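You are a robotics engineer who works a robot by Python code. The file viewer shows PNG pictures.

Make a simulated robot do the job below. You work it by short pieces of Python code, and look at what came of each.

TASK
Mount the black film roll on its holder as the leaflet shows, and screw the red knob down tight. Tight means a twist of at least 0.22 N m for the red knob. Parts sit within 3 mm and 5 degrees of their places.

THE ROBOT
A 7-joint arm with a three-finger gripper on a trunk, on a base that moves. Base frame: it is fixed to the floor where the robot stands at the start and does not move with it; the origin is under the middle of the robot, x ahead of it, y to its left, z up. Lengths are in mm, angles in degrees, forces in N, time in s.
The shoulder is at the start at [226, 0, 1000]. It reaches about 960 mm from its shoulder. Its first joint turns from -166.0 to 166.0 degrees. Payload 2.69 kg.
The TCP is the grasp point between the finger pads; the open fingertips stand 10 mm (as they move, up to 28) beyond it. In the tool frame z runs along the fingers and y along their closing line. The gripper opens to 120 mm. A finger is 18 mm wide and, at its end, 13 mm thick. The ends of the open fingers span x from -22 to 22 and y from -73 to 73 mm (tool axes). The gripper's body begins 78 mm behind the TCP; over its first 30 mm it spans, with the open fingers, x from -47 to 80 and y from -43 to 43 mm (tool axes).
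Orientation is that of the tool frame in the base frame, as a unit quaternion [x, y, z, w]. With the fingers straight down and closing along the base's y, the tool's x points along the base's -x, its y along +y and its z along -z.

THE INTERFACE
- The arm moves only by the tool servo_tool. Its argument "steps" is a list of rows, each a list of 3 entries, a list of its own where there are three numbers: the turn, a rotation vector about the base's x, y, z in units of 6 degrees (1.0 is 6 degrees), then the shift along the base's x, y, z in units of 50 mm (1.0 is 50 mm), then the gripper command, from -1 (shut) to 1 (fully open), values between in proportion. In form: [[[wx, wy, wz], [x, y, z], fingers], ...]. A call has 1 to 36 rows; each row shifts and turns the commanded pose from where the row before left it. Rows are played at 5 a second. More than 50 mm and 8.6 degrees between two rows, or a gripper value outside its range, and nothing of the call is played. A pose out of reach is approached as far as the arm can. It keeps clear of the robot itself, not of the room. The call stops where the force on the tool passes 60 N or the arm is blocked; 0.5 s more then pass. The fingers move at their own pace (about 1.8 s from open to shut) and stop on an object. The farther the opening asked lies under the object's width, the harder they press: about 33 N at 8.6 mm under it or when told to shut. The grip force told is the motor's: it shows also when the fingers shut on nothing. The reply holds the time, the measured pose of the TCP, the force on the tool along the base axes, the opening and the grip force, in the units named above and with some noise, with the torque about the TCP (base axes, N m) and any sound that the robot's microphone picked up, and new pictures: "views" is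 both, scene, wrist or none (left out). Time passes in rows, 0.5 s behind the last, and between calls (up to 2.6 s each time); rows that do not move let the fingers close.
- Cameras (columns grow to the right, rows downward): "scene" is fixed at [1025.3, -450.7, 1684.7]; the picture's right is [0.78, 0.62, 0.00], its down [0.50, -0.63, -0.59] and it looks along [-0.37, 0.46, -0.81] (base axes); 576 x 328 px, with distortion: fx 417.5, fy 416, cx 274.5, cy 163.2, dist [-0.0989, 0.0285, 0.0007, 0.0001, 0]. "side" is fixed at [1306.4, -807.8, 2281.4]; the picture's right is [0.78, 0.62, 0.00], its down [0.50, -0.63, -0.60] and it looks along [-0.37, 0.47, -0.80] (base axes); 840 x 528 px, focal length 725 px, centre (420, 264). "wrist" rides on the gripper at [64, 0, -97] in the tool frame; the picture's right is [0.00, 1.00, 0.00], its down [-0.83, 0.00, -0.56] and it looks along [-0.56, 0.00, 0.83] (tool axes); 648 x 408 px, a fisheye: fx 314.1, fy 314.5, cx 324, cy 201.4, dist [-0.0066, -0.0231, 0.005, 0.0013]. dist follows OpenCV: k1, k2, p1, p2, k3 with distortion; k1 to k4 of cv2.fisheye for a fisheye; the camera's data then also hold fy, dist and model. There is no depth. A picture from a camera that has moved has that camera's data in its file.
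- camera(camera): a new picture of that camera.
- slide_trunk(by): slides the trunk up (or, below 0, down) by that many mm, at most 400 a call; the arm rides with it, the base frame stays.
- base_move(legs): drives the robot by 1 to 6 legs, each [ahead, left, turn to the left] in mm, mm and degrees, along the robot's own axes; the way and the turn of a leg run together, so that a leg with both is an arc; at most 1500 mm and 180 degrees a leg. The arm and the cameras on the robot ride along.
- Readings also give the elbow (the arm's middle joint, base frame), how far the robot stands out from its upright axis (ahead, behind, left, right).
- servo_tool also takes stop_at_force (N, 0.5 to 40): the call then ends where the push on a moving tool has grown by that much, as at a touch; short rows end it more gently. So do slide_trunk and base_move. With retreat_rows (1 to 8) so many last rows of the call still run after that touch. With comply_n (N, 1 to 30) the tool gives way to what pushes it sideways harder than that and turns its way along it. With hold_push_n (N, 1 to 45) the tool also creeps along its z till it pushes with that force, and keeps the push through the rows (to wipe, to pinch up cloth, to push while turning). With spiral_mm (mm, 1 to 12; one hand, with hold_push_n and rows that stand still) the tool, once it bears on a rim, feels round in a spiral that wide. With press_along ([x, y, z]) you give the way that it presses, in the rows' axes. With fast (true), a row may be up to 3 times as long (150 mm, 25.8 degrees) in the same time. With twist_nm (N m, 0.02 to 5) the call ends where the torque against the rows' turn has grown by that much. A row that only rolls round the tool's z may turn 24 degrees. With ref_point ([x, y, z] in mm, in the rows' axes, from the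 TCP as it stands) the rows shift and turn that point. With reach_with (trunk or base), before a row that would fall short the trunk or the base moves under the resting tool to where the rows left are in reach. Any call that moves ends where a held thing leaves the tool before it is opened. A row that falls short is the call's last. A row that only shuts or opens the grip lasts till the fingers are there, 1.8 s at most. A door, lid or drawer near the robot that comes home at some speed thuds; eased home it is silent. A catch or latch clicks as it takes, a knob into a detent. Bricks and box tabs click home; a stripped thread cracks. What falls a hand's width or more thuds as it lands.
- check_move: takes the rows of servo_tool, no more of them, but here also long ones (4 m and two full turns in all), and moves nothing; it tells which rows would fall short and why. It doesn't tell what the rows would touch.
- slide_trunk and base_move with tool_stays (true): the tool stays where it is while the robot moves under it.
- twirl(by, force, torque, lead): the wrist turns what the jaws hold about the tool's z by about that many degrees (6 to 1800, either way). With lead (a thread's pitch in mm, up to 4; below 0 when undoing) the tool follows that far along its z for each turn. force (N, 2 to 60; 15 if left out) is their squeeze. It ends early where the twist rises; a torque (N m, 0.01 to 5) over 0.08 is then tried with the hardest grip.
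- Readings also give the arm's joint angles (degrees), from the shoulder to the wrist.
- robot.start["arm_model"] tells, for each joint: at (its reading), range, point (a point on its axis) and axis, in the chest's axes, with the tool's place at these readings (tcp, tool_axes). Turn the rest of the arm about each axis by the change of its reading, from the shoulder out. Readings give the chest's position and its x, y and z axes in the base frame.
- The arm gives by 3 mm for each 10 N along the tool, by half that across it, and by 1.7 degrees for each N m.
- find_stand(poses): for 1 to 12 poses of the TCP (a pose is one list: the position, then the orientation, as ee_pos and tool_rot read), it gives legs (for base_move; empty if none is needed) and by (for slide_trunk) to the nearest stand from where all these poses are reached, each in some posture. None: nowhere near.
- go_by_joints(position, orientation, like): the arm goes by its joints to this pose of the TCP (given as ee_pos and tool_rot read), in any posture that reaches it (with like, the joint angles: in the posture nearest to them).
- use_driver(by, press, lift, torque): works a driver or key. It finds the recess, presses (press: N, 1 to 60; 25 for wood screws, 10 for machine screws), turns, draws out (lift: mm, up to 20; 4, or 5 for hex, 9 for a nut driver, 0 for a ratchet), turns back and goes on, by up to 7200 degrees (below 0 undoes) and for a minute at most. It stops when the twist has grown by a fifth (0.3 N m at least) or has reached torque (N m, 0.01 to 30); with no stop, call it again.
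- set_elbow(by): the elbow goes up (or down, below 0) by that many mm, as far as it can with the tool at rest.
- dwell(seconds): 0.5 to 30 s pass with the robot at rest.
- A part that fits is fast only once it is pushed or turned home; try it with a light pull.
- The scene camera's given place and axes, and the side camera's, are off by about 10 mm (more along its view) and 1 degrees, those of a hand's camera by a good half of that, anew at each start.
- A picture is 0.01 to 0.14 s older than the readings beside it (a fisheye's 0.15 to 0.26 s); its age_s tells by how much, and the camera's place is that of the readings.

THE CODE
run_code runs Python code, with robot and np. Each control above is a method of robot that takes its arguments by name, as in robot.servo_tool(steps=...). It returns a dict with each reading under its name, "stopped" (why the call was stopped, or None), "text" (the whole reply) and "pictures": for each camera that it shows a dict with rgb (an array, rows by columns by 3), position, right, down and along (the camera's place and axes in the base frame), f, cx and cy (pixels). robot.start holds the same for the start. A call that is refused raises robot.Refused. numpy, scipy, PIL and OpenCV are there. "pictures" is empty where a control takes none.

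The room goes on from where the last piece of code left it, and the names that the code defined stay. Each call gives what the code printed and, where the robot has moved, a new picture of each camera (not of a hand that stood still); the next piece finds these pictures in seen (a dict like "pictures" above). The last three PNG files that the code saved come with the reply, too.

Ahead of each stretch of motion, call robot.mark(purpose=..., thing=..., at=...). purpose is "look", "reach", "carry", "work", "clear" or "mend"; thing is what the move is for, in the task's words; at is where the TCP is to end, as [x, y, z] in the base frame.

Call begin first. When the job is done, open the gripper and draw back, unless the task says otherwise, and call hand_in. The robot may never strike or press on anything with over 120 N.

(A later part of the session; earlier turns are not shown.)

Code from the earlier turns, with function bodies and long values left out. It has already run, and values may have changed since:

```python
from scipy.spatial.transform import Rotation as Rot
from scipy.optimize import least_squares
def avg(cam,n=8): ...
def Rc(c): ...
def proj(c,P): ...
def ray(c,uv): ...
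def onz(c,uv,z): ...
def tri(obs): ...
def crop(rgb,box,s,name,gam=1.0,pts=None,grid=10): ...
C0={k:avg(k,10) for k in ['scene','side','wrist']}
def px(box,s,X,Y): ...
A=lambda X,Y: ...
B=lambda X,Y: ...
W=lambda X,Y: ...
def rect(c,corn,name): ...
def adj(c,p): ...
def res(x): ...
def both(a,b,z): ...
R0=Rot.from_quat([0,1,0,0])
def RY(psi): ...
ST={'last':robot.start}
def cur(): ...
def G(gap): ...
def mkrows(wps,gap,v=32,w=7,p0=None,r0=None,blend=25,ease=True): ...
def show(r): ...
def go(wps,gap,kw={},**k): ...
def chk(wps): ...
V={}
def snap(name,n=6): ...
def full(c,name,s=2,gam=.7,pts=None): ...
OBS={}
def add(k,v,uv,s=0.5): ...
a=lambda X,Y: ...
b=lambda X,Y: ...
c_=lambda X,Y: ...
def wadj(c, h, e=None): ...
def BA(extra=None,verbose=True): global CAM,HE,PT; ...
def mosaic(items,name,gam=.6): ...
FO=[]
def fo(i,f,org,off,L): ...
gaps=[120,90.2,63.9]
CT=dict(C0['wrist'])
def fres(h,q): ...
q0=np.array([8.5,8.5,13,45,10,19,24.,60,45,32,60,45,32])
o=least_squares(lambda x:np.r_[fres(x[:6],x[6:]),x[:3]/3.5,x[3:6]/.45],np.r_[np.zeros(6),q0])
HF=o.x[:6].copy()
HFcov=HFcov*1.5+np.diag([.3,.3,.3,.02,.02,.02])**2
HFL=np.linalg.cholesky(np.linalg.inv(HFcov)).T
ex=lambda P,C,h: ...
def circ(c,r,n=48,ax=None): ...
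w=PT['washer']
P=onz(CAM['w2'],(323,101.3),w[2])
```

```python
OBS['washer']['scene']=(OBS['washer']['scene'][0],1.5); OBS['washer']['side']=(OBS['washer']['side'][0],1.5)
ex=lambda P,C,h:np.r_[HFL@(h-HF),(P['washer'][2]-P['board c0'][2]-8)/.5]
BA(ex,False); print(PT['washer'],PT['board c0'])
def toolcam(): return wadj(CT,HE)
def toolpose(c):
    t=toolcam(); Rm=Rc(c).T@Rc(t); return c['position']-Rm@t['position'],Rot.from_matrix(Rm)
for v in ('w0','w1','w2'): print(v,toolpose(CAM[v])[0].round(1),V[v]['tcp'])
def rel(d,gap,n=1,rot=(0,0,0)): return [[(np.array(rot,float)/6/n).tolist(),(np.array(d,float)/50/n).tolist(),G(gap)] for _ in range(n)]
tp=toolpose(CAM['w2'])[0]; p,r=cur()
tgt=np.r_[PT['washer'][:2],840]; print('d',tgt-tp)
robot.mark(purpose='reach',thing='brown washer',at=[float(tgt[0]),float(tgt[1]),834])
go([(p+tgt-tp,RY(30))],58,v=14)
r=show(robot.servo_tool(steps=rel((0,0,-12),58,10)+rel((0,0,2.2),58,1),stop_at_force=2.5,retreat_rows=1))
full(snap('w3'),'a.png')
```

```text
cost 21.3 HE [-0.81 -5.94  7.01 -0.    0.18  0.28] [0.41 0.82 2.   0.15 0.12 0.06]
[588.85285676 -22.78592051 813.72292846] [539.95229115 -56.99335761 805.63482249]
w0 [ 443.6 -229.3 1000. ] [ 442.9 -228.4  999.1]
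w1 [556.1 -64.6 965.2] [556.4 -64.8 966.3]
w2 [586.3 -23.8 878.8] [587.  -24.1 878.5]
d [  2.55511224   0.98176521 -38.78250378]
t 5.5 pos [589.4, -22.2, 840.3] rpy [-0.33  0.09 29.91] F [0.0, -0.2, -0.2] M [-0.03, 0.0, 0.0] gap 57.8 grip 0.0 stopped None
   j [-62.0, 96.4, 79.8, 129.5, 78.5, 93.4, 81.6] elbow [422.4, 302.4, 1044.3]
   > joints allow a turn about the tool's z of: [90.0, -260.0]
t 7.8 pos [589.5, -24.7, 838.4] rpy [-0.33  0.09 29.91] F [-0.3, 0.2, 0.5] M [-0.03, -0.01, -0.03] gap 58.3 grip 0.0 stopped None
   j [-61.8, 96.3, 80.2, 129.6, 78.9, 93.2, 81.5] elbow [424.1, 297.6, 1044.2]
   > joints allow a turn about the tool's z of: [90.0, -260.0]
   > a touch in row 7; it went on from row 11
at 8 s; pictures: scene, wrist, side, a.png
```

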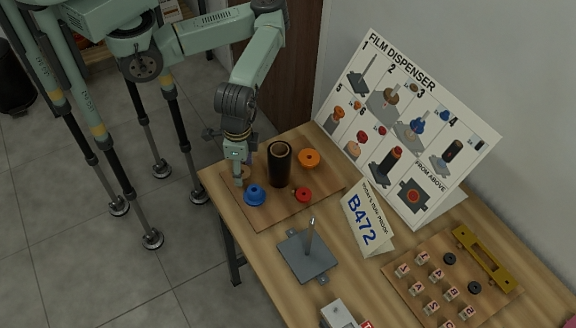

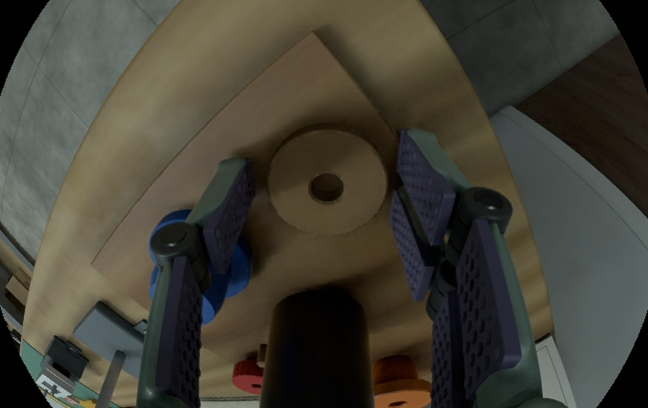

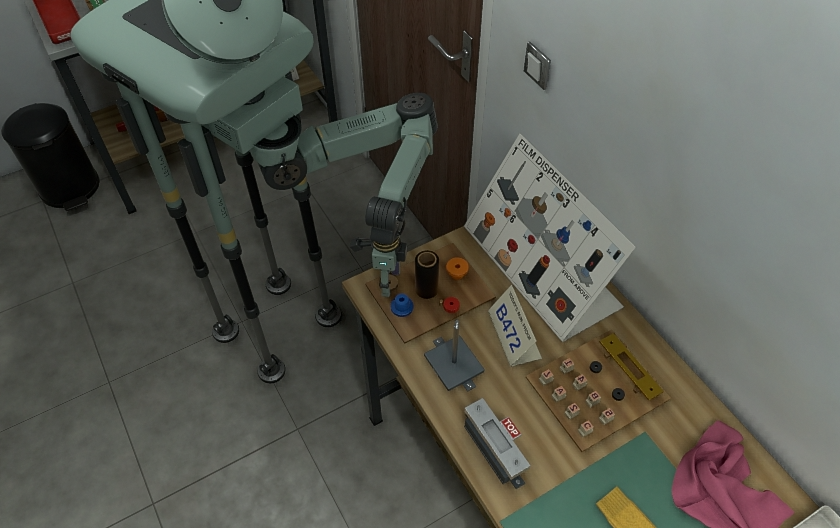

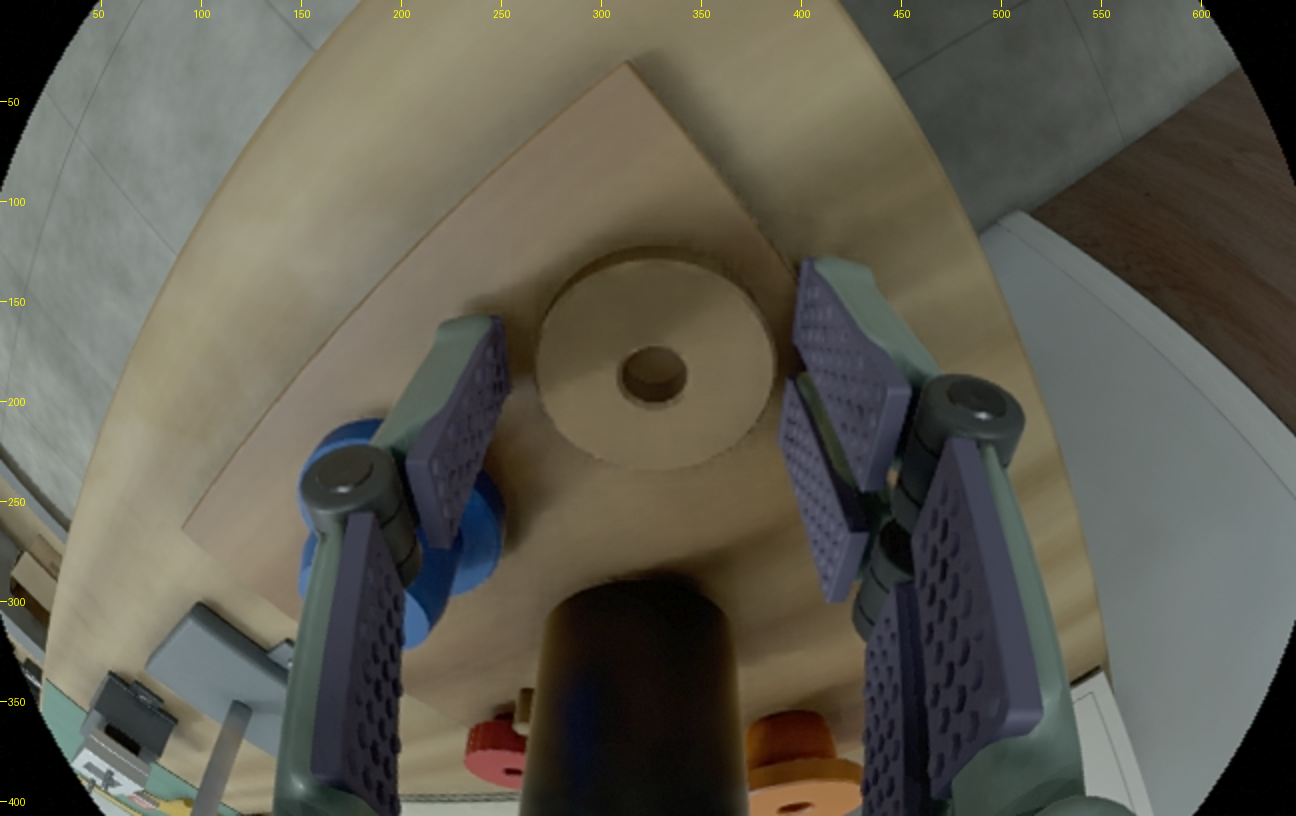

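```python
from scipy.ndimage import map_coordinates, gaussian_filter
def edgepts(c,cen,r,ang=(0,360),n=72,rng=2.0,sig=.7,basis=None):
    im=np.stack([gaussian_filter(c['rgb'][...,k].astype(float),sig) for k in range(3)],-1)
    out=[];wt=[]
    ex_,ey_=(np.array([1,0,0.]),np.array([0,1,0.])) if basis is None else basis
    for t in np.radians(np.linspace(ang[0],ang[1],n,endpoint=False)):
        u=np.cos(t)*ex_+np.sin(t)*ey_
        p0,p1,p2=proj(c,[cen+r*u,cen+r*u+0.5*(np.cos(t)*ey_-np.sin(t)*ex_),cen+(r+.5)*u])
        tg=(p1-p0)/np.linalg.norm(p1-p0); nn=np.array([-tg[1],tg[0]])
        s=np.arange(-rng-.25,rng+.5,.25); uv=p0+s[:,None]*nn
        if uv.min()<1 or uv[:,0].max()>im.shape[1]-2 or uv[:,1].max()>im.shape[0]-2: continue
        v=np.stack([map_coordinates(im[...,k],[uv[:,1],uv[:,0]],order=3,prefilter=False) for k in range(3)],-1)
        g=np.linalg.norm(v[2:]-v[:-2],axis=1); i=g.argmax()
        if 0<i<len(g)-1: out.append(uv[i+1]); wt.append(g[i])
    return np.array(out),np.array(wt)
def fitcirc(c,cen,r,fixr=False,ang=(0,360),rng=2.5,it=2,n=72):
    cen=np.array(cen,float)
    for k in range(it):
        E,w=edgepts(c,cen,r,ang,n,rng if k==0 else min(rng,1.75)); Q=np.array([onz(c,e,cen[2]) for e in E])[:,:2]
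        f=lambda x:np.linalg.norm(Q-x[:2],axis=1)-(r if fixr else x[2])
        o=least_squares(f,np.r_[cen[:2],r],loss='cauchy',f_scale=.2); cen=np.r_[o.x[:2],cen[2]]; r=r if fixr else o.x[2]
    return cen,r,np.median(np.abs(o.fun)),E
f2=lambda X,Y:px((0,0),2,X,Y)
add('washer','w3',f2(652,376),.7); add('board c0','w3',f2(627,64),1); add('board c1','w3',f2(184,527),1); add('plate near','w3',f2(146,667),1); add('red top','w3',f2(513,771),.8); add('orange','w3',f2(795,808),.8)
BA(ex,False); print(PT['washer'],PT['board c0'])
for v in ('w1','w2','w3'):
    cen,r,e,E=fitcirc(CAM[v],PT['washer'],23.7,rng=2); tp,tr=toolpose(CAM[v]); print(v,cen.round(1),round(r,2),round(e,2),'tool',tr.inv().apply(cen-tp).round(1),tp.round(1))
crop(V['w3']['rgb'],(230,110,420,250),6,'a.png',.6,pts=E)
```

```text
cost 37.4 HE [-0.77 -5.9   6.26  0.02  0.19  0.27] [0.4  0.81 2.   0.14 0.12 0.06]
[587.67043925 -24.08807199 817.45563493] [538.4597427  -58.28276511 809.33812492]
w1 [587.2 -24.3 817.5] 23.61 0.15 tool [-44.6  24.5 147.8] [556.1 -64.9 965.2]
w2 [587.4 -24.3 817.5] 23.72 0.15 tool [-0.9 -0.7 61.8] [586.3 -24.2 879.2]
w3 [587.9 -23.5 817.5] 24.13 0.1 tool [-1.5  1.2 19.5] [587.2 -25.2 836.9]
at 8 s; pictures: a.png
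```

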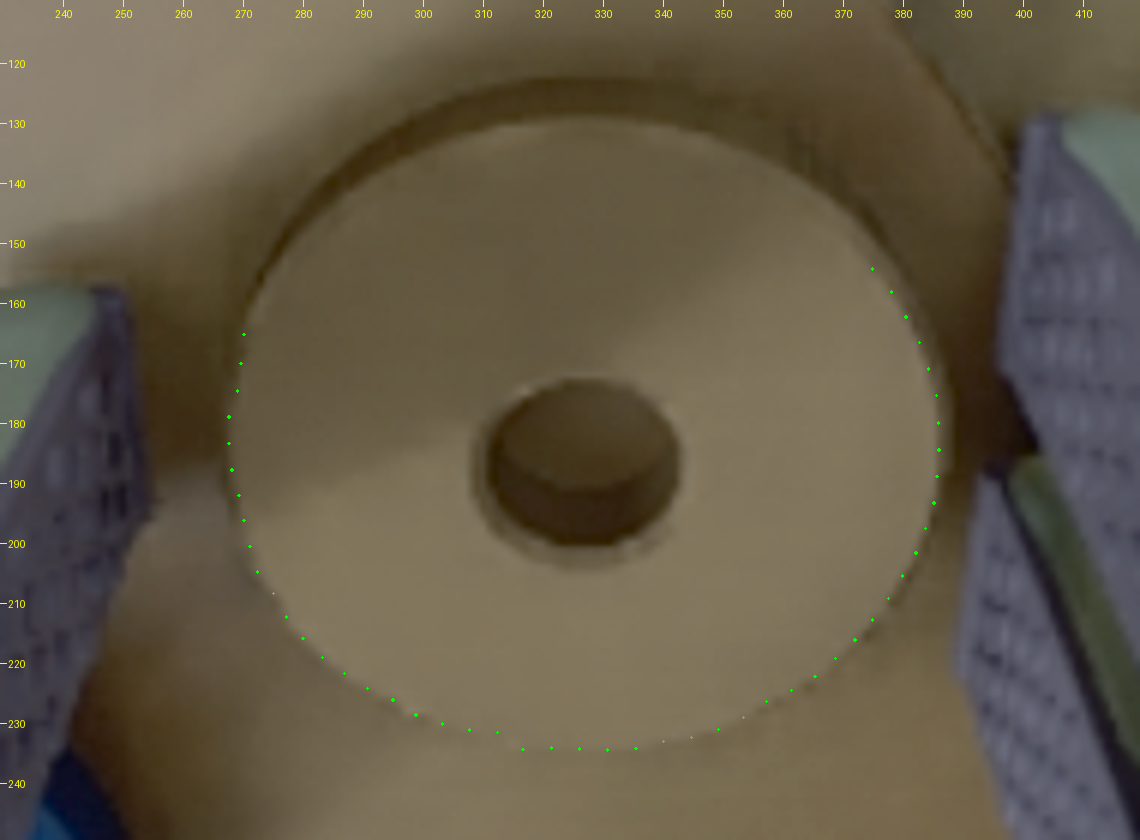

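```python
print(toolpose(wadj(V['w3'],HE))[0])
r=show(robot.servo_tool(steps=rel((0.4,1.2,0.3),41,1)+rel((0,0,0),41,3)))
full(snap('w4'),'a.png')
```

```text
[587.3512308  -25.88611265 837.53091227]
t 8.9 pos [587.9, -21.1, 838.5] rpy [-0.33  0.09 29.91] F [0.1, 0.9, -0.3] M [0.0, 0.0, 0.0] gap 46.9 grip 18.6 stopped None
   j [-62.2, 96.2, 80.1, 129.6, 78.8, 93.3, 81.7] elbow [423.3, 299.6, 1046.3]
   > mean force: [-0.27, -0.01, 0.35]
   > joints allow a turn about the tool's z of: [90.0, -260.0]
at 9 s; pictures: scene, wrist, side, a.png
```

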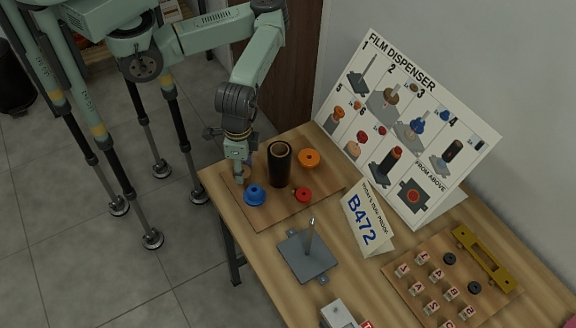

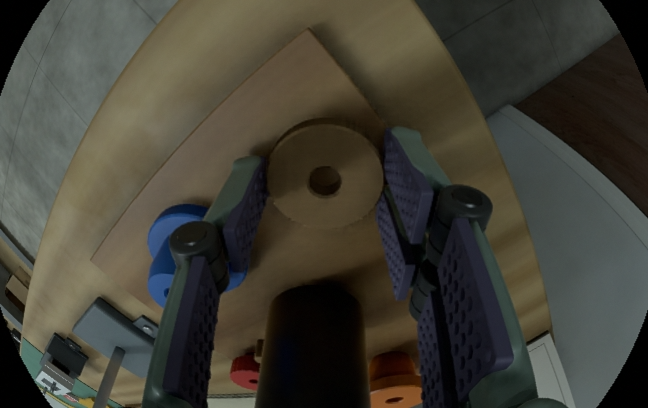

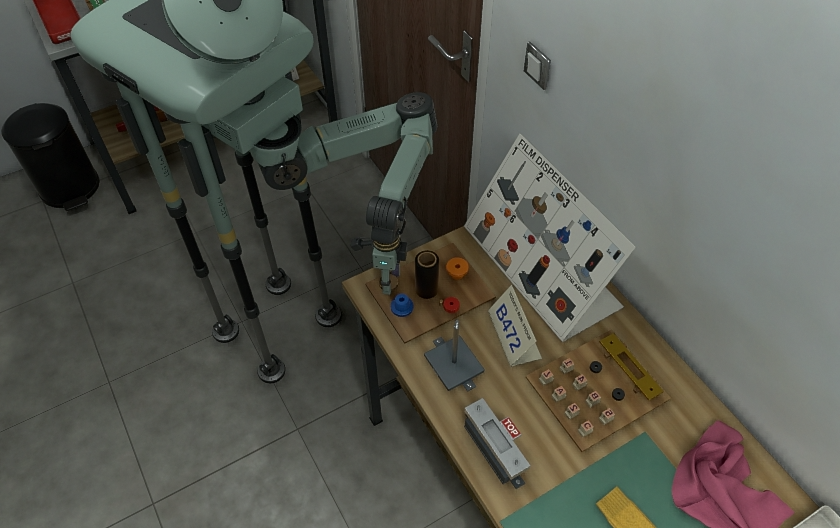

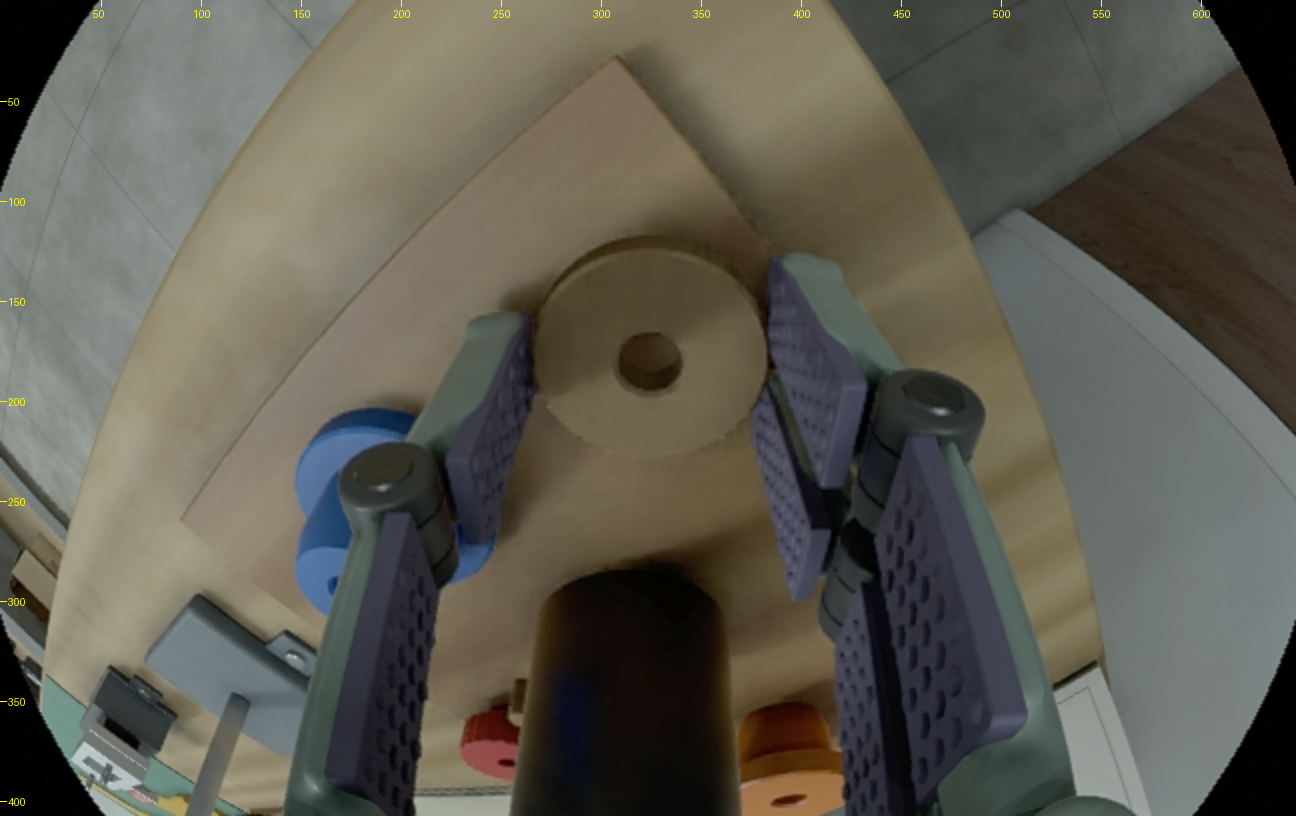

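```python
TC=toolcam()
def incam(c): 
    d=dict(TC); d['rgb']=c['rgb']; return d
for z in (19,20,21):
    cen,r,e,E=fitcirc(incam(V['w4']),(1.5,0,z),23.8,rng=3); print(cen.round(2),round(r,2),round(e,2))
robot.mark(purpose='carry',thing='brown washer',at=[850,-101,925])
p,_=cur()
go([((p[0],p[1],925),RY(30)),((635,-65,1015),RY(30)),((797,-118,1040),RY(30))],41,blend=40)
full(snap('w5'),'a.png')
```

```text
[ 2.33  0.36 19.  ] 23.9 0.13
[ 1.75  0.36 20.  ] 24.12 0.11
[ 1.19  0.39 21.  ] 24.32 0.14
t 12.2 pos [797.2, -119.6, 1040.5] rpy [ 0.11 -0.03 29.91] F [0.1, -0.6, -0.3] M [0.01, -0.01, -0.01] gap 46.9 grip 18.9 stopped None
   j [-23.6, 112.8, 78.4, 64.8, 73.2, 109.6, 103.6] elbow [540.7, 98.5, 1148.1]
   > joints allow a turn about the tool's z of: [70.0, -280.0]
at 12 s; pictures: scene, wrist, side, a.png
```

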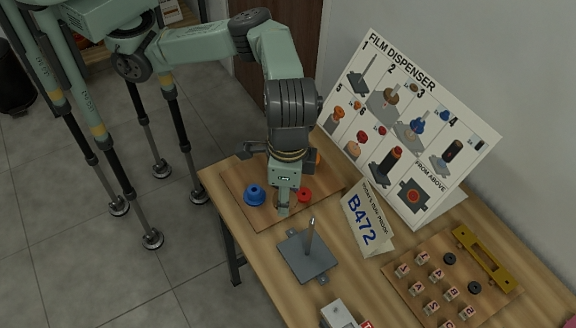

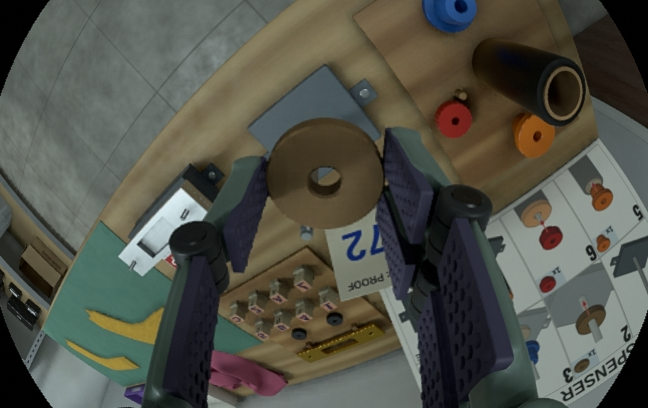

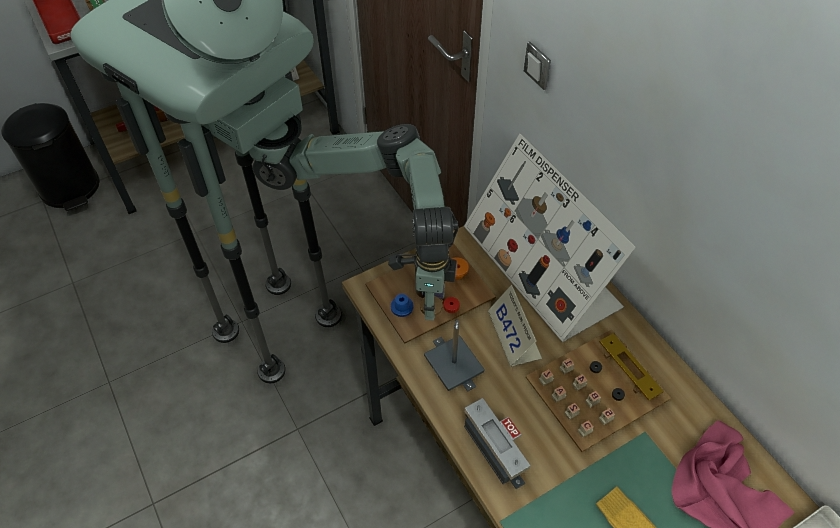

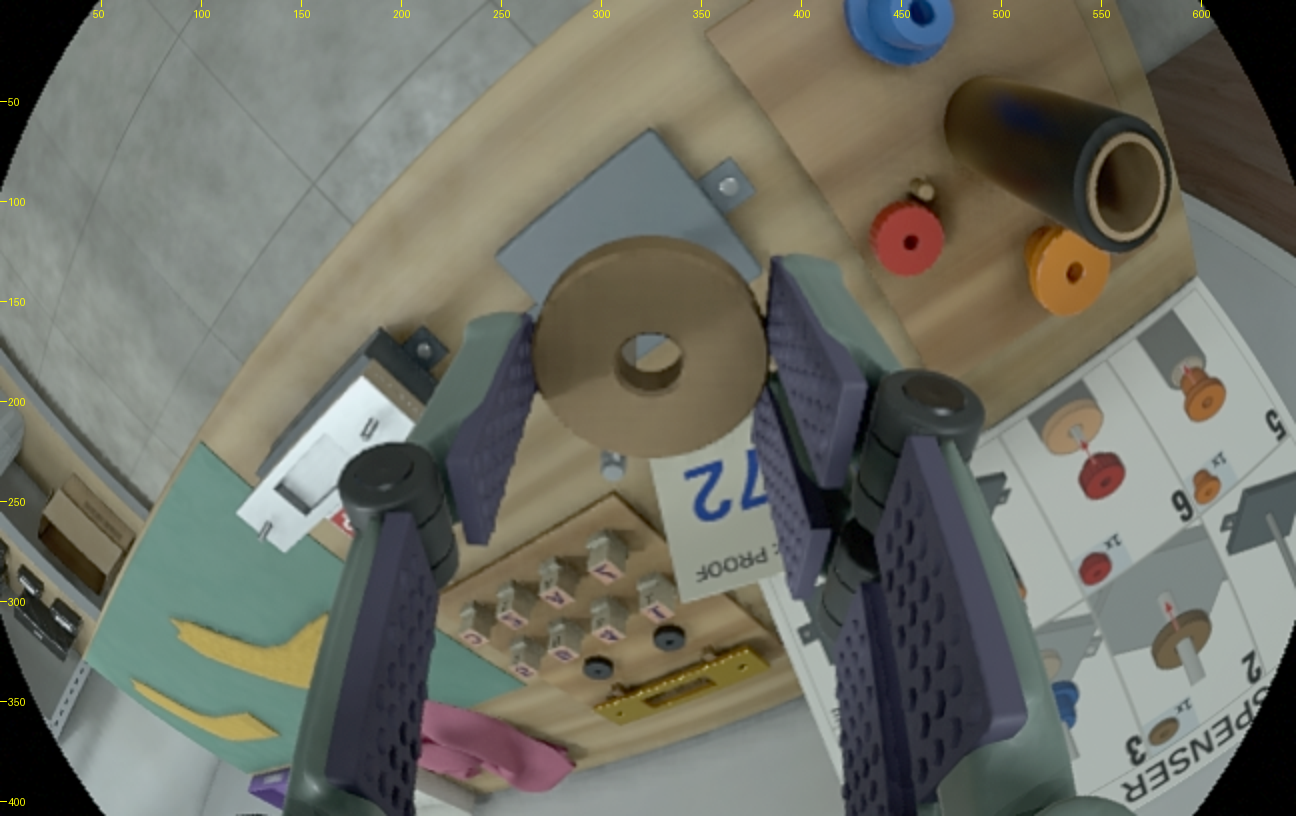

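```python
crop(V['w5']['rgb'],(235,10,395,255),5,'a.png',.7)
crop(V['w5']['rgb'],(415,0,595,165),6,'b.png',.7)
mosaic([(V['w5']['rgb'],(290,215,325,250),16),(C0['scene']['rgb'],(300,208,324,243),16),(C0['side']['rgb'],(445,312,469,347),16)],'c.png',.8)
```

```text
at 12 s; pictures: a.png, b.png, c.png
```

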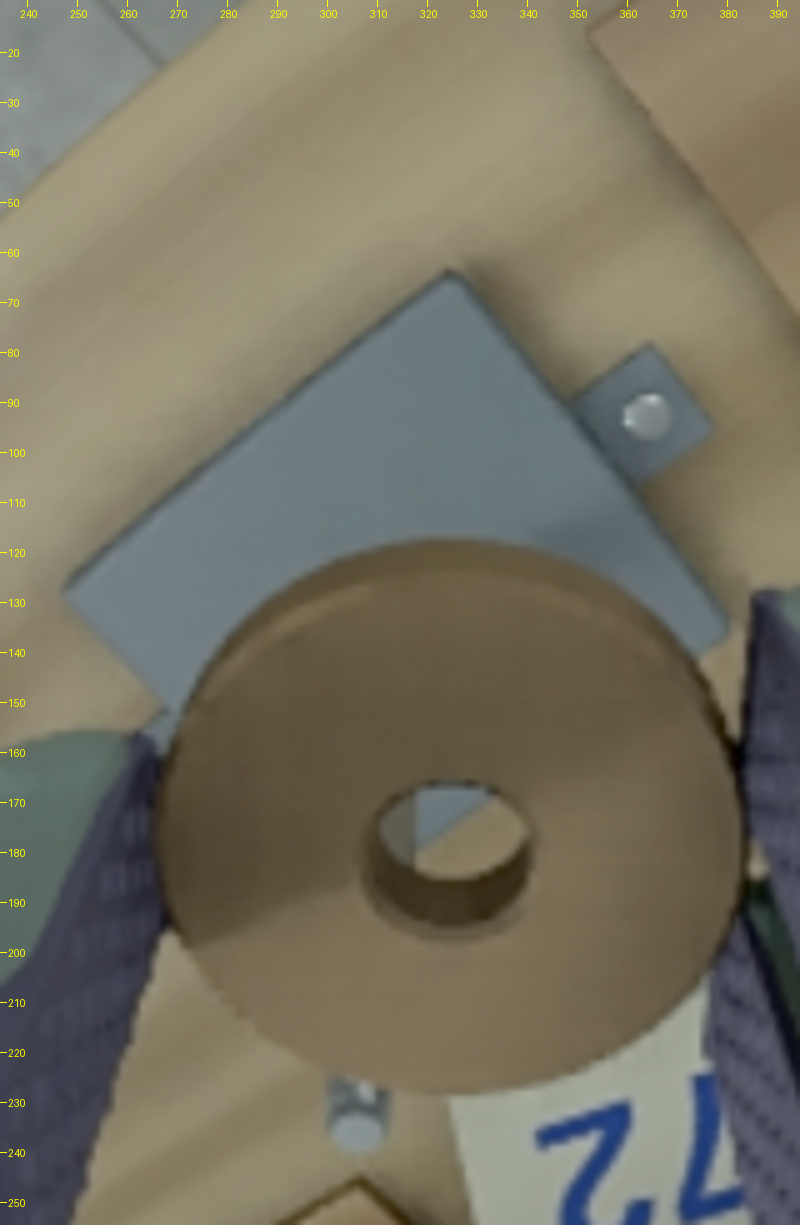

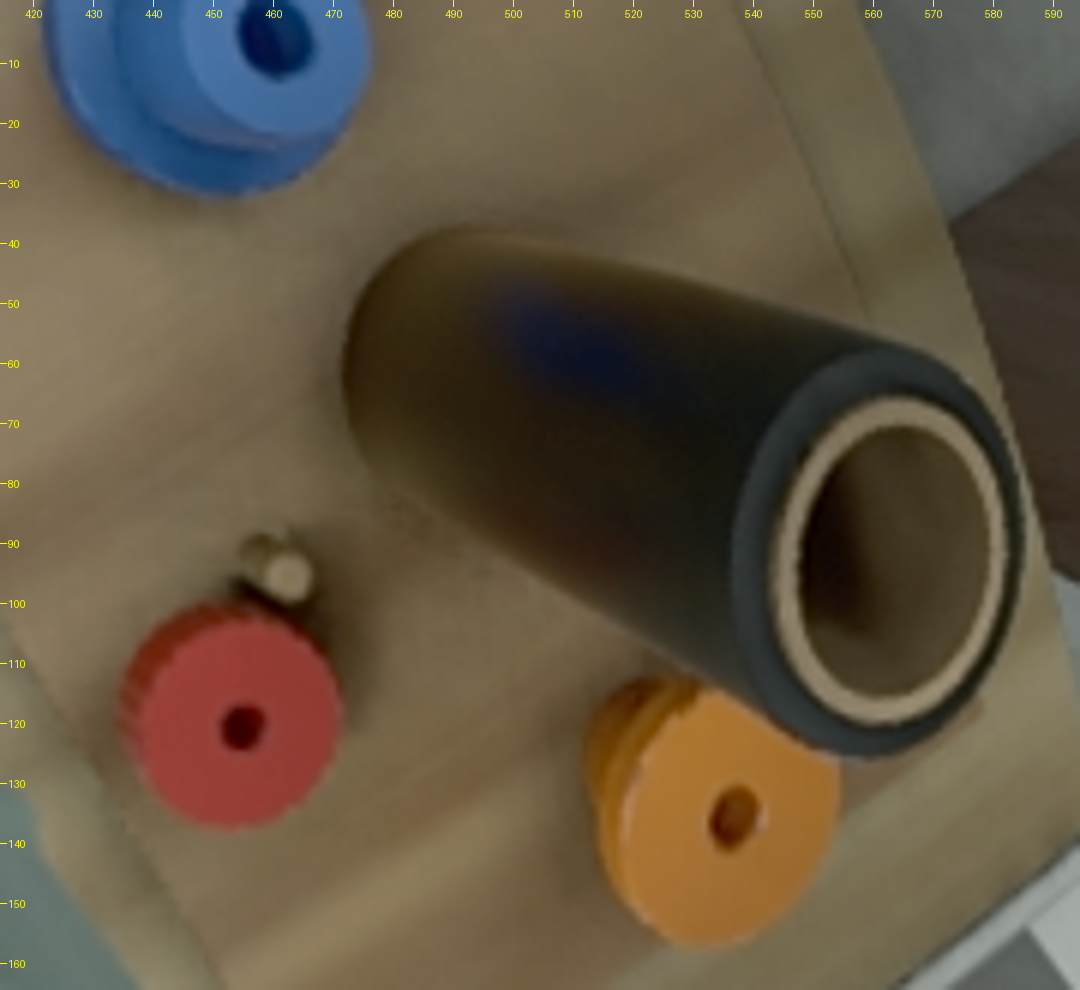

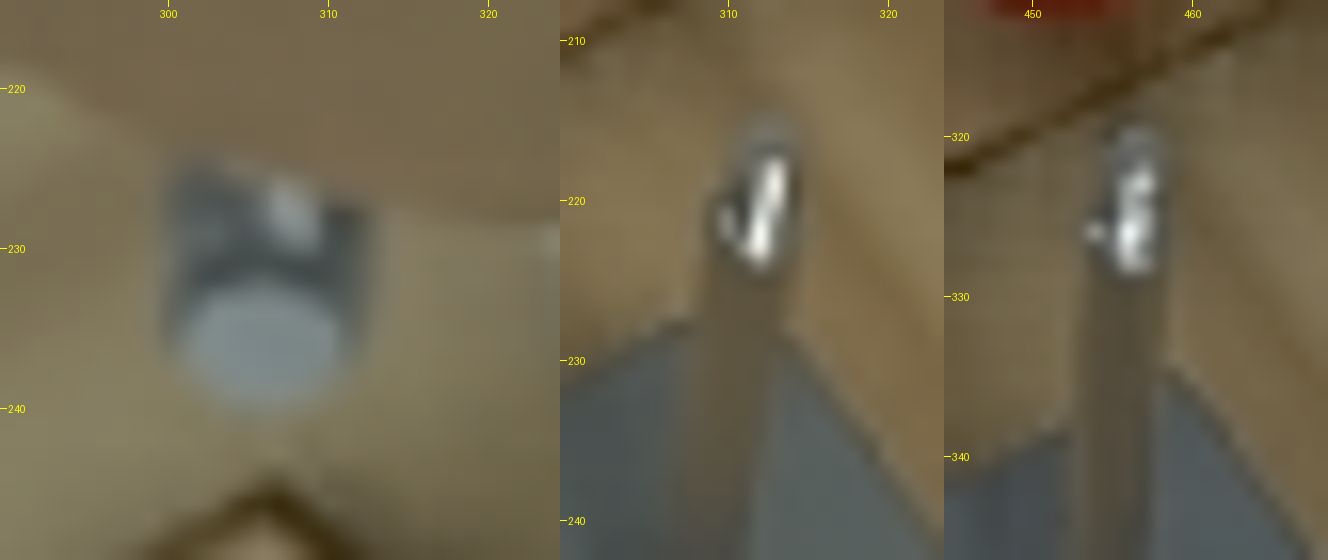

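```python
a=lambda X,Y:px((235,10),5,X,Y); b=lambda X,Y:px((415,0),6,X,Y)
add('board c1','w5',a(588,36),.8); add('plate L','w5',a(451,275),.6); add('plate near','w5',a(62,597),.6); add('plate far','w5',a(731,632),.6); add('screw','w5',a(647,416))
add('blue top','w5',b(276,37),.7); add('red top','w5',b(242,728)); add('brass','w5',b(287,577)); add('orange','w5',b(737,819),.7); add('roll top','w5',b(891,561),1.0)
add('tip','w5',(305.9,236.2),.4); add('tip','scene',(312.5,216.0),.6); add('tip','side',(456.4,320.2),.6)
import inspect
def BA(extra=None,verbose=True,sp=.9,sr=.12):
    global CAM,PT,HE
    names=[k for k in OBS if len(OBS[k])>1]; vs=sorted({v for k in names for v in OBS[k]}-{'scene','side'})
    n0=18+6*len(vs)
    def cams(x):
        C={'scene':adj(C0['scene'],x[0:6]),'side':adj(C0['side'],x[6:12])}
        for i,v in enumerate(vs): C[v]=wadj(V[v],x[12:18],x[18+6*i:24+6*i])
        return C
    def res(x):
        C=cams(x); P={k:x[n0+3*i:n0+3*i+3] for i,k in enumerate(names)}
        r=[x[0:3]/8,x[3:6]/.7,x[6:9]/8,x[9:12]/.7,x[18:n0]/np.tile([sp]*3+[sr]*3,len(vs))]
        for v in C:
            ks=[k for k in names if v in OBS[k]]
            if ks: r.append(((proj(C[v],[P[k] for k in ks])-np.array([OBS[k][v][0] for k in ks]))/np.array([[OBS[k][v][1]] for k in ks])).ravel())
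        pl=[P[k][2] for k in ('plate L','plate near','plate far','plate R','rod base')]; r.append((np.array(pl)-np.mean(pl))/.4)
        r.append([(P['board c0'][2]-P['board c1'][2])/.5])
        r.append((np.mean([P[k][:2] for k in ('plate L','plate near','plate far','plate R')],0)-P['rod base'][:2])/.5)
        if extra: r.append(extra(P,C,x[12:18]))
        return np.concatenate(r)
    C=cams(np.zeros(n0))
    x0=np.r_[np.zeros(n0),np.concatenate([tri([(C[v],uv) for v,(uv,s) in OBS[k].items()])[0] for k in names])]
    o=least_squares(res,x0,loss='soft_l1',f_scale=2); x=o.x
    cov=np.linalg.inv(o.jac.T@o.jac); sd=np.sqrt(np.diag(cov))
    CAM=cams(x); PT={k:x[n0+3*i:n0+3*i+3] for i,k in enumerate(names)}; HE=x[12:18]
    print('cost',round(o.cost,1),'HE',HE.round(2),sd[12:18].round(2))
    if verbose:
      for i,v in enumerate(vs): print(v,x[18+6*i:24+6*i].round(2),'tcp',toolpose(CAM[v])[0].round(1),'read',V[v]['tcp'])
      for i,k in enumerate(names): print(k,PT[k].round(1),sd[n0+3*i:n0+3*i+3].round(1),{v:np.round(proj(CAM[v],PT[k])[0]-uv,1).tolist() for v,(uv,s) in OBS[k].items() if np.abs(proj(CAM[v],PT[k])[0]-uv).max()>0.9})
ex=lambda P,C,h:np.r_[HFL@(h-HF),(P['washer'][2]-P['board c0'][2]-8)/.5,(P['tip'][:2]-P['rod base'][:2])/.5,(P['board c0'][2]-808)/1.5]
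BA(ex); TC=toolcam(); print(TC['position'])
tp,tr=toolpose(CAM['w5']); print('tip in tool',tr.inv().apply(PT['tip']-tp))
for z in (18,19,20,21):
    cen,r,e,E=fitcirc(incam(V['w5']),(2,0.3,z),23.9,rng=2); print(cen.round(2),round(r,2),round(e,2))
print('tip dia',10.2/314*np.linalg.norm(PT['tip']-CAM['w5']['position']),13.3/314*np.linalg.norm(PT['tip']-CAM['w5']['position']))
```

```text
cost 28.9 HE [-1.   -5.92  7.01 -0.11  0.1   0.29] [0.4  0.77 1.5  0.16 0.12 0.06]
w0 [ 0.7  -0.52  0.02 -0.12 -0.09 -0.01] tcp [ 444.3 -229.8 1000.1] read [ 442.9 -228.4  999.1]
w1 [ 0.37 -0.11  0.1  -0.02 -0.01 -0.04] tcp [556.5 -65.  965.3] read [556.4 -64.8 966.3]
w2 [-0.74 -0.79  1.38 -0.   -0.03 -0.06] tcp [585.8 -24.6 880.1] read [587.  -24.1 878.5]
w3 [ 0.46  0.93 -2.01  0.01  0.02  0.07] tcp [587.7 -24.9 835.5] read [589.5 -24.7 838.4]
w5 [-1.    0.58  0.28  0.07  0.16 -0.05] tcp [ 795.4 -120.1 1038.2] read [ 797.2 -119.6 1040.5]
blue top [657.7 -58.7 846. ] [1.2 0.8 1.5] {}
red top [753.6  13.4 831.6] [1.3 0.9 1.5] {}
brass [727.2   6.4 825.1] [1.3 1.  1.5] {}
board c1 [ 724.5 -130.   807.3] [1.3 0.9 1.3] {'w0': [-0.3, 0.9]}
board c0 [539.  -58.1 807.4] [1.1 0.8 1.3] {'w2': [0.1, -1.5], 'w3': [-0.4, 0.9]}
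rod base [ 848.1 -101.5  811.5] [1.4 1.  1.6] {'w0': [-0.5, -2.7], 'w1': [0.9, -1.5]}
plate L [ 780.7 -127.3  811.3] [1.3 0.9 1.5] {'w1': [-1.1, 0.6]}
plate near [ 880.4 -165.9  811.2] [1.5 1.  1.5] {'w0': [-0.2, 1.0]}
screw [785.8 -78.1 808.2] [1.3 0.9 1.6] {}
washer [588.1 -23.9 815.6] [1.1 0.8 1.4] {'scene': [0.9, 0.9], 'side': [0.7, 0.9]}
orange [703.3 104.9 845.6] [1.3 1.2 1.5] {}
roll top [672.4  20.2 933.8] [1.2 1.1 1.5] {}
plate far [816.3 -36.6 811.5] [1.5 1.1 1.6] {}
plate R [915.2 -76.2 811.4] [1.7 1.3 1.6] {'w1': [-0.4, -0.9]}
tip [ 847.9 -101.4  984.6] [1.4 0.9 1.6] {}
[ 64.43433067  -0.12111126 -88.39199834]
tip in tool [-54.9275837  -10.21633386  53.47644659]
[ 3.01  0.48 18.  ] 23.67 0.08
[ 2.43  0.49 19.  ] 23.88 0.11
[ 1.84  0.52 20.  ] 24.1 0.1
[ 1.27  0.51 21.  ] 24.31 0.14
tip dia 6.031536015597605 7.864649902690996
at 12 s; pictures: none, as the robot has not moved
```

```python
TIP=PT['tip'].copy(); hold=np.array([2.2,.5,27.3])
tp,tr=toolpose(CAM['w5']); p,_=cur(); off=p-tp
tgt=TIP+[0,0,4.5]-RY(30).apply(hold)+off*0.7; print(tgt)
go([(tgt+[0,0,12],RY(30)),(tgt,RY(30))],41,v=16,blend=10)
c=snap('w6'); crop(c['rgb'],(255,40,395,240),6,'a.png',.7,pts=proj(TC,circ((2.2,.5,27.3),6.5,24)))
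```

```text
[ 851.34972374 -100.44374679 1018.00202118]
t 13.9 pos [852.6, -100.0, 1018.2] rpy [ 0.3  -0.2  30.38] F [-0.1, 0.7, -0.1] M [-0.01, 0.01, 0.0] gap 46.9 grip 19.0 stopped None
   j [-17.6, 110.8, 83.0, 49.9, 78.3, 108.7, 114.1] elbow [555.0, 67.8, 1133.4]
   > joints allow a turn about the tool's z of: [50.0, -290.0]
at 14 s; pictures: scene, wrist, side, a.png
```

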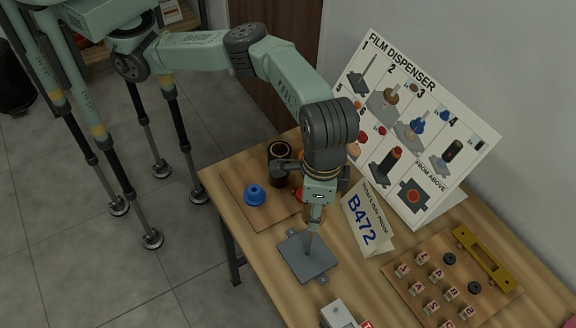

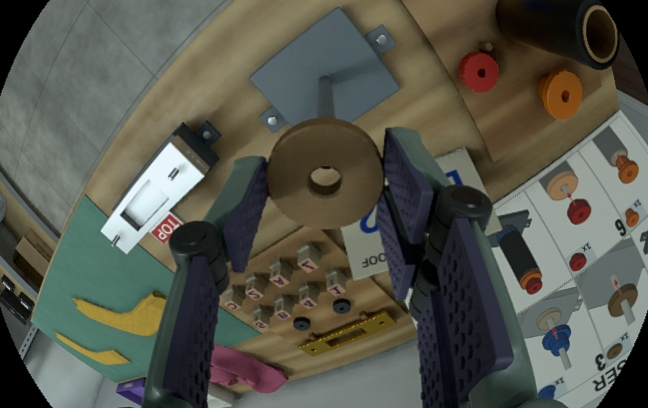

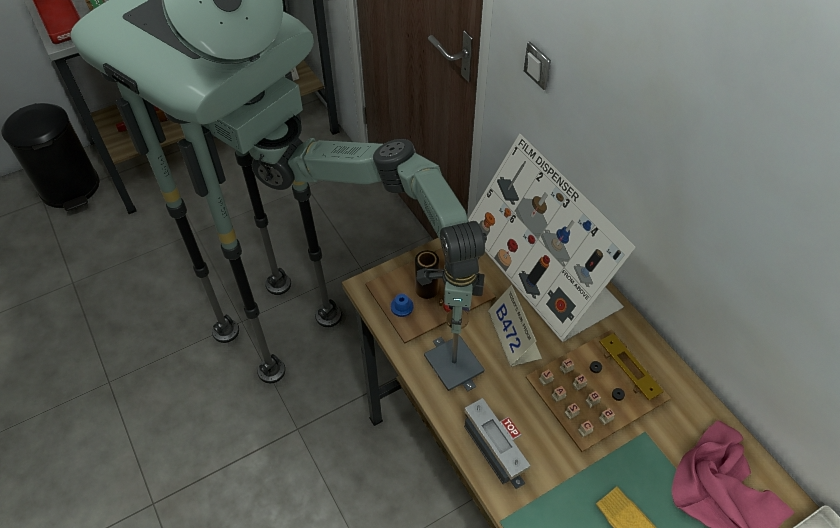

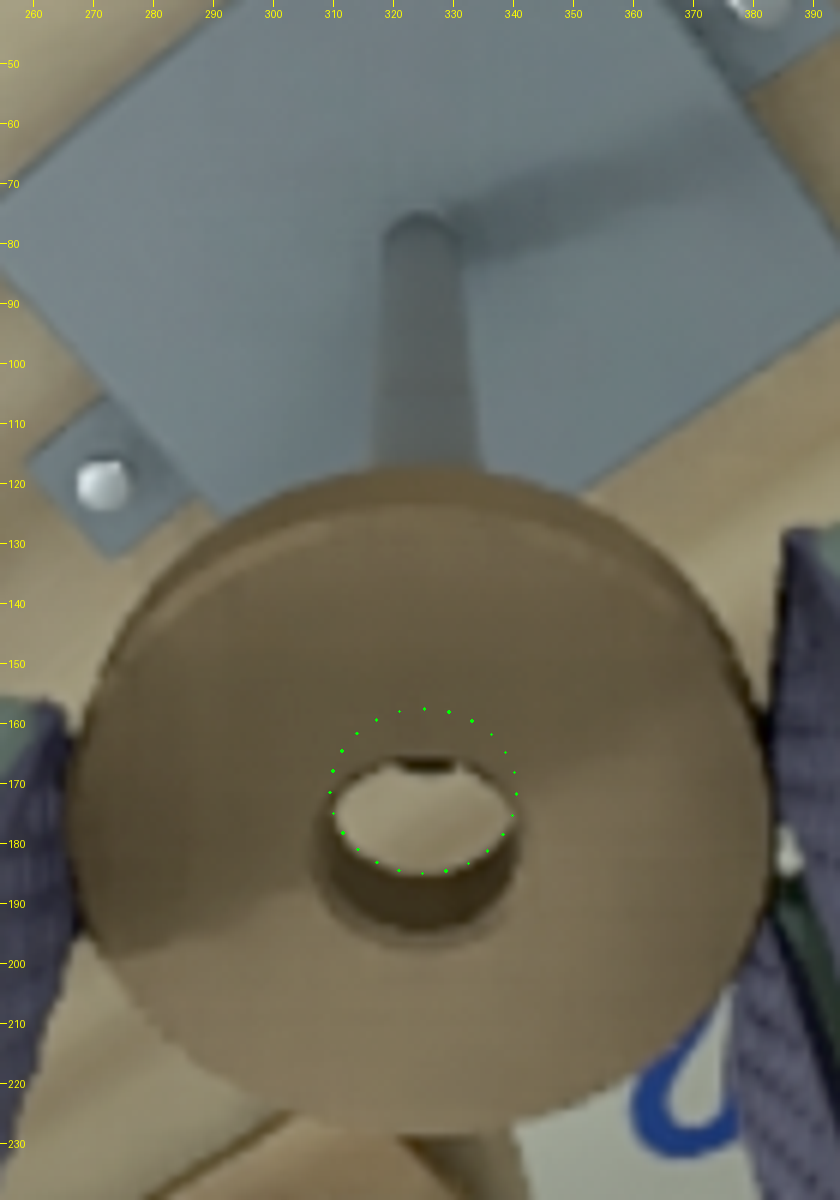

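```python
print(proj(TC,[(2.2-3,.5,31.8),(2.2-3,.5,33),(2.2,.5,31.8)]))
crop(c['rgb'],(240,0,410,140),6,'a.png',.7,pts=proj(wadj(c,HE),[PT[k] for k in ('plate L','plate near','plate far','screw','rod base')]))
crop(c['rgb'],(445,0,630,130),6,'b.png',.7,pts=proj(wadj(c,HE),[PT[k] for k in ('red top','orange','brass','roll top')]))
```

```text
[[325.01282263 172.85695664]
 [325.01385193 171.55080673]
 [325.08396086 166.73166354]]
at 14 s; pictures: a.png, b.png
```

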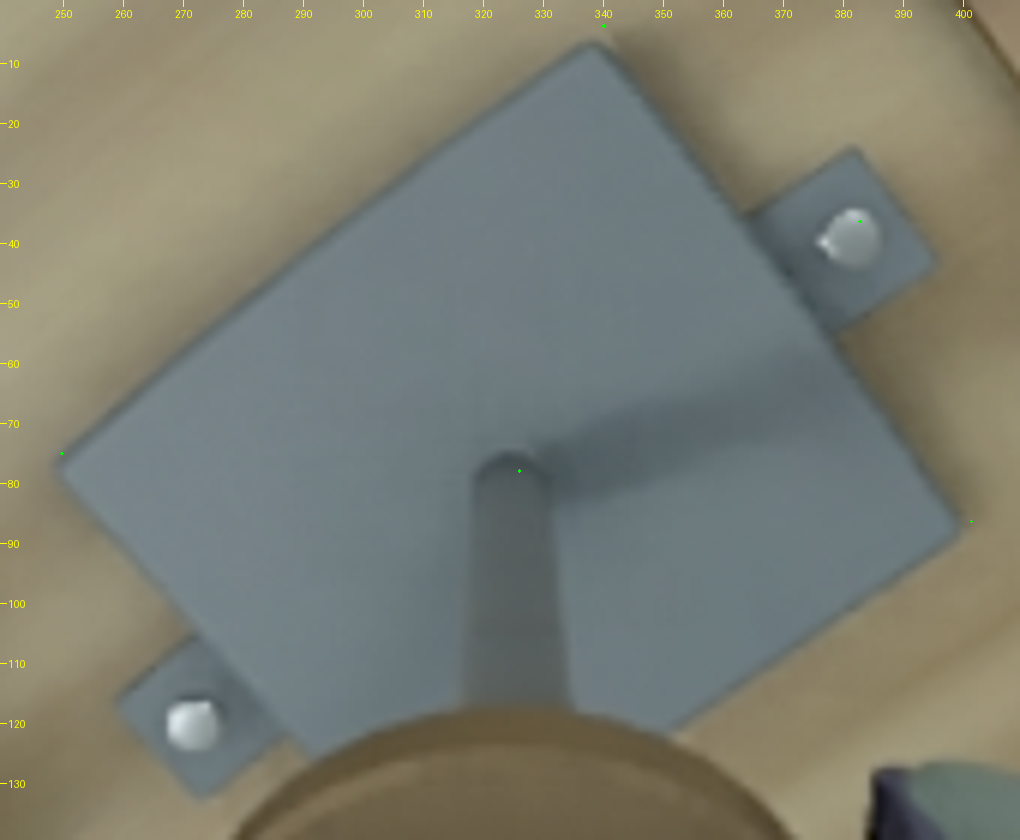

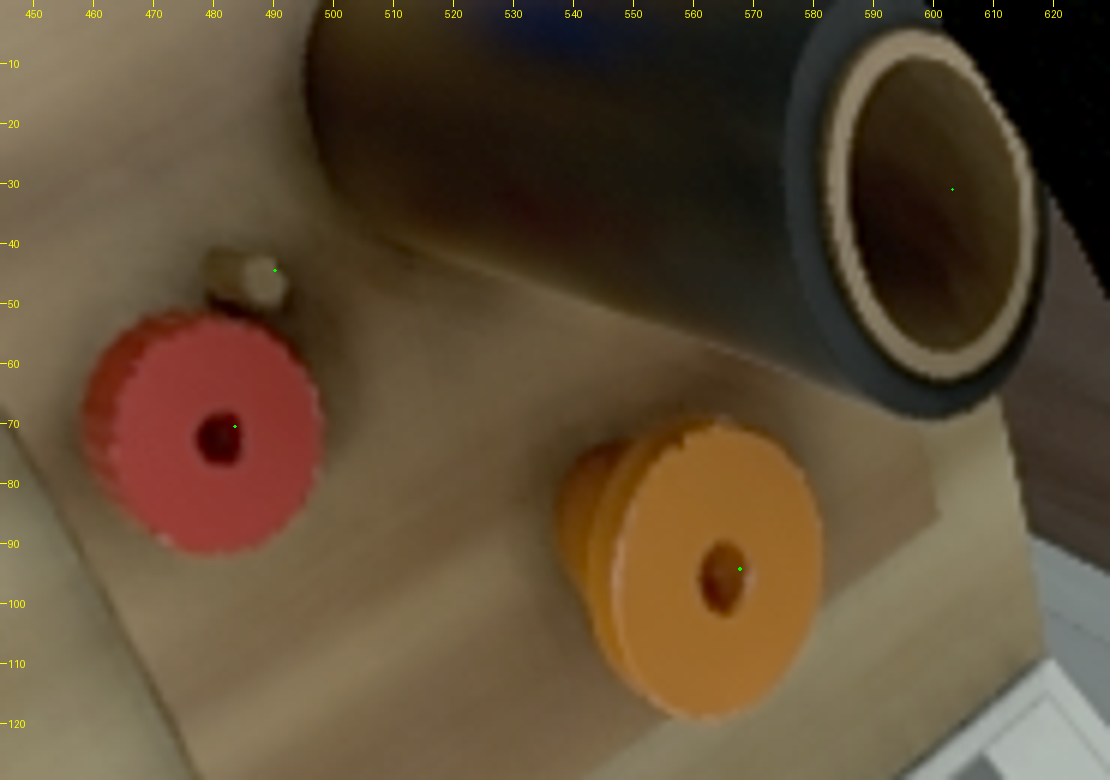

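```python
a=lambda X,Y:px((240,0),6,X,Y); b=lambda X,Y:px((445,0),6,X,Y)
add('plate L','w6',a(593,42),.6); add('plate near','w6',a(54,468),.6); add('plate far','w6',a(963,530),.6); add('screw','w6',a(851,240)); add('rod base','w6',a(511,487),.5)
add('red top','w6',b(219,438)); add('brass','w6',b(264,281)); add('orange','w6',b(727,578),.7); add('roll top','w6',b(931,205),1.0)
add('tip','w6',(325.5,162.3),1.0)
BA(ex,sr=.2); TC=toolcam()
tp,tr=toolpose(CAM['w6']); print('tip in tool',tr.inv().apply(PT['tip']-tp),'base',tr.inv().apply(PT['rod base']-tp),(tr*R0.inv()).as_euler('xyz',degrees=True))
cen,r,e,E=fitcirc(incam(V['w6']),(2,0.3,19.3),23.9,rng=2); print(cen.round(2),round(r,2),round(e,2))
print('rod dia',13/314*np.linalg.norm(PT['rod base']-CAM['w6']['position']))
```

```text
cost 31.2 HE [-1.04 -5.69  6.41 -0.23  0.09  0.3 ] [0.4  0.75 1.52 0.16 0.12 0.05]
w0 [ 0.58 -0.32  0.05 -0.29 -0.2  -0.  ] tcp [ 444.3 -229.8 1000.3] read [ 442.9 -228.4  999.1]
w1 [ 0.47 -0.03 -0.01 -0.05 -0.05 -0.05] tcp [556.7 -65.  965.2] read [556.4 -64.8 966.3]
w2 [-0.68 -0.73  1.1  -0.03 -0.06 -0.08] tcp [586.  -24.6 879.8] read [587.  -24.1 878.5]
w3 [ 0.56  0.79 -2.22  0.01  0.04  0.1 ] tcp [587.8 -25.  835.3] read [589.5 -24.7 838.4]
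w5 [-0.12  0.4   0.    0.11  0.19 -0.1 ] tcp [ 796.2 -120.2 1037.9] read [ 797.2 -119.6 1040.5]
w6 [-1.03 -0.04  0.61  0.01  0.2  -0.  ] tcp [ 852.4 -100.6 1017.2] read [ 852.6 -100.  1018.2]
blue top [657.8 -58.9 845.9] [1.1 0.8 1.5] {}
red top [753.9  13.3 831.2] [1.2 0.9 1.4] {}
brass [727.2   6.3 824.9] [1.2 0.9 1.5] {}
board c1 [ 724.6 -130.4  807.3] [1.2 0.9 1.3] {}
board c0 [538.8 -58.4 807.3] [1.1 0.8 1.3] {'w2': [0.1, -1.5], 'w3': [-0.3, 1.1]}
rod base [ 848.4 -101.7  811.4] [1.3 0.9 1.6] {'w0': [-0.5, -2.7], 'w1': [0.9, -1.4]}
plate L [ 780.9 -127.6  811.2] [1.2 0.9 1.5] {'w1': [-1.1, 0.6]}
plate near [ 880.7 -166.3  811.1] [1.4 1.  1.5] {}
screw [786.1 -78.1 807.9] [1.2 0.9 1.6] {}
washer [588.  -24.1 815.5] [1.1 0.8 1.4] {'scene': [0.8, 0.9], 'side': [0.6, 0.9]}
orange [703.5 105.  845.3] [1.2 1.1 1.5] {}
roll top [672.9  20.5 933.4] [1.2 1.  1.5] {}
plate far [816.  -36.9 811.4] [1.3 1.  1.6] {}
plate R [915.7 -76.5 811.3] [1.6 1.2 1.6] {}
tip [ 848.3 -101.8  984.7] [1.3 0.9 1.6] {}
tip in tool [ 4.1581053   0.8261566  32.47805728] base [  4.49653252  -0.02473478 205.77718422] [ 0.30229056 -0.14802191 30.2837461 ]
[ 2.32  0.48 19.3 ] 24.04 0.12
rod dia 12.455841798706107
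at 14 s; pictures: none, as the robot has not moved
```

```python
p,r=cur()
rows=mkrows([(p+[-1.8,-.6,-3],RY(30))],41,v=1.6,ease=False)+rel((0,0,-22),41,7)
show(robot.servo_tool(steps=rows,stop_at_force=6))
c=snap('w7'); crop(c['rgb'],(255,60,395,260),5,'a.png',.7)
```

```text
t 16.3 pos [849.4, -100.9, 991.6] rpy [-0.19  0.17 30.02] F [1.2, -0.4, -0.2] M [0.02, 0.01, -0.05] gap 46.9 grip 18.8 stopped None
   j [-19.9, 108.7, 82.7, 54.7, 78.1, 106.3, 112.4] elbow [554.4, 83.4, 1117.5]
   > joints allow a turn about the tool's z of: [60.0, -290.0]
at 16 s; pictures: scene, wrist, side, a.png
```

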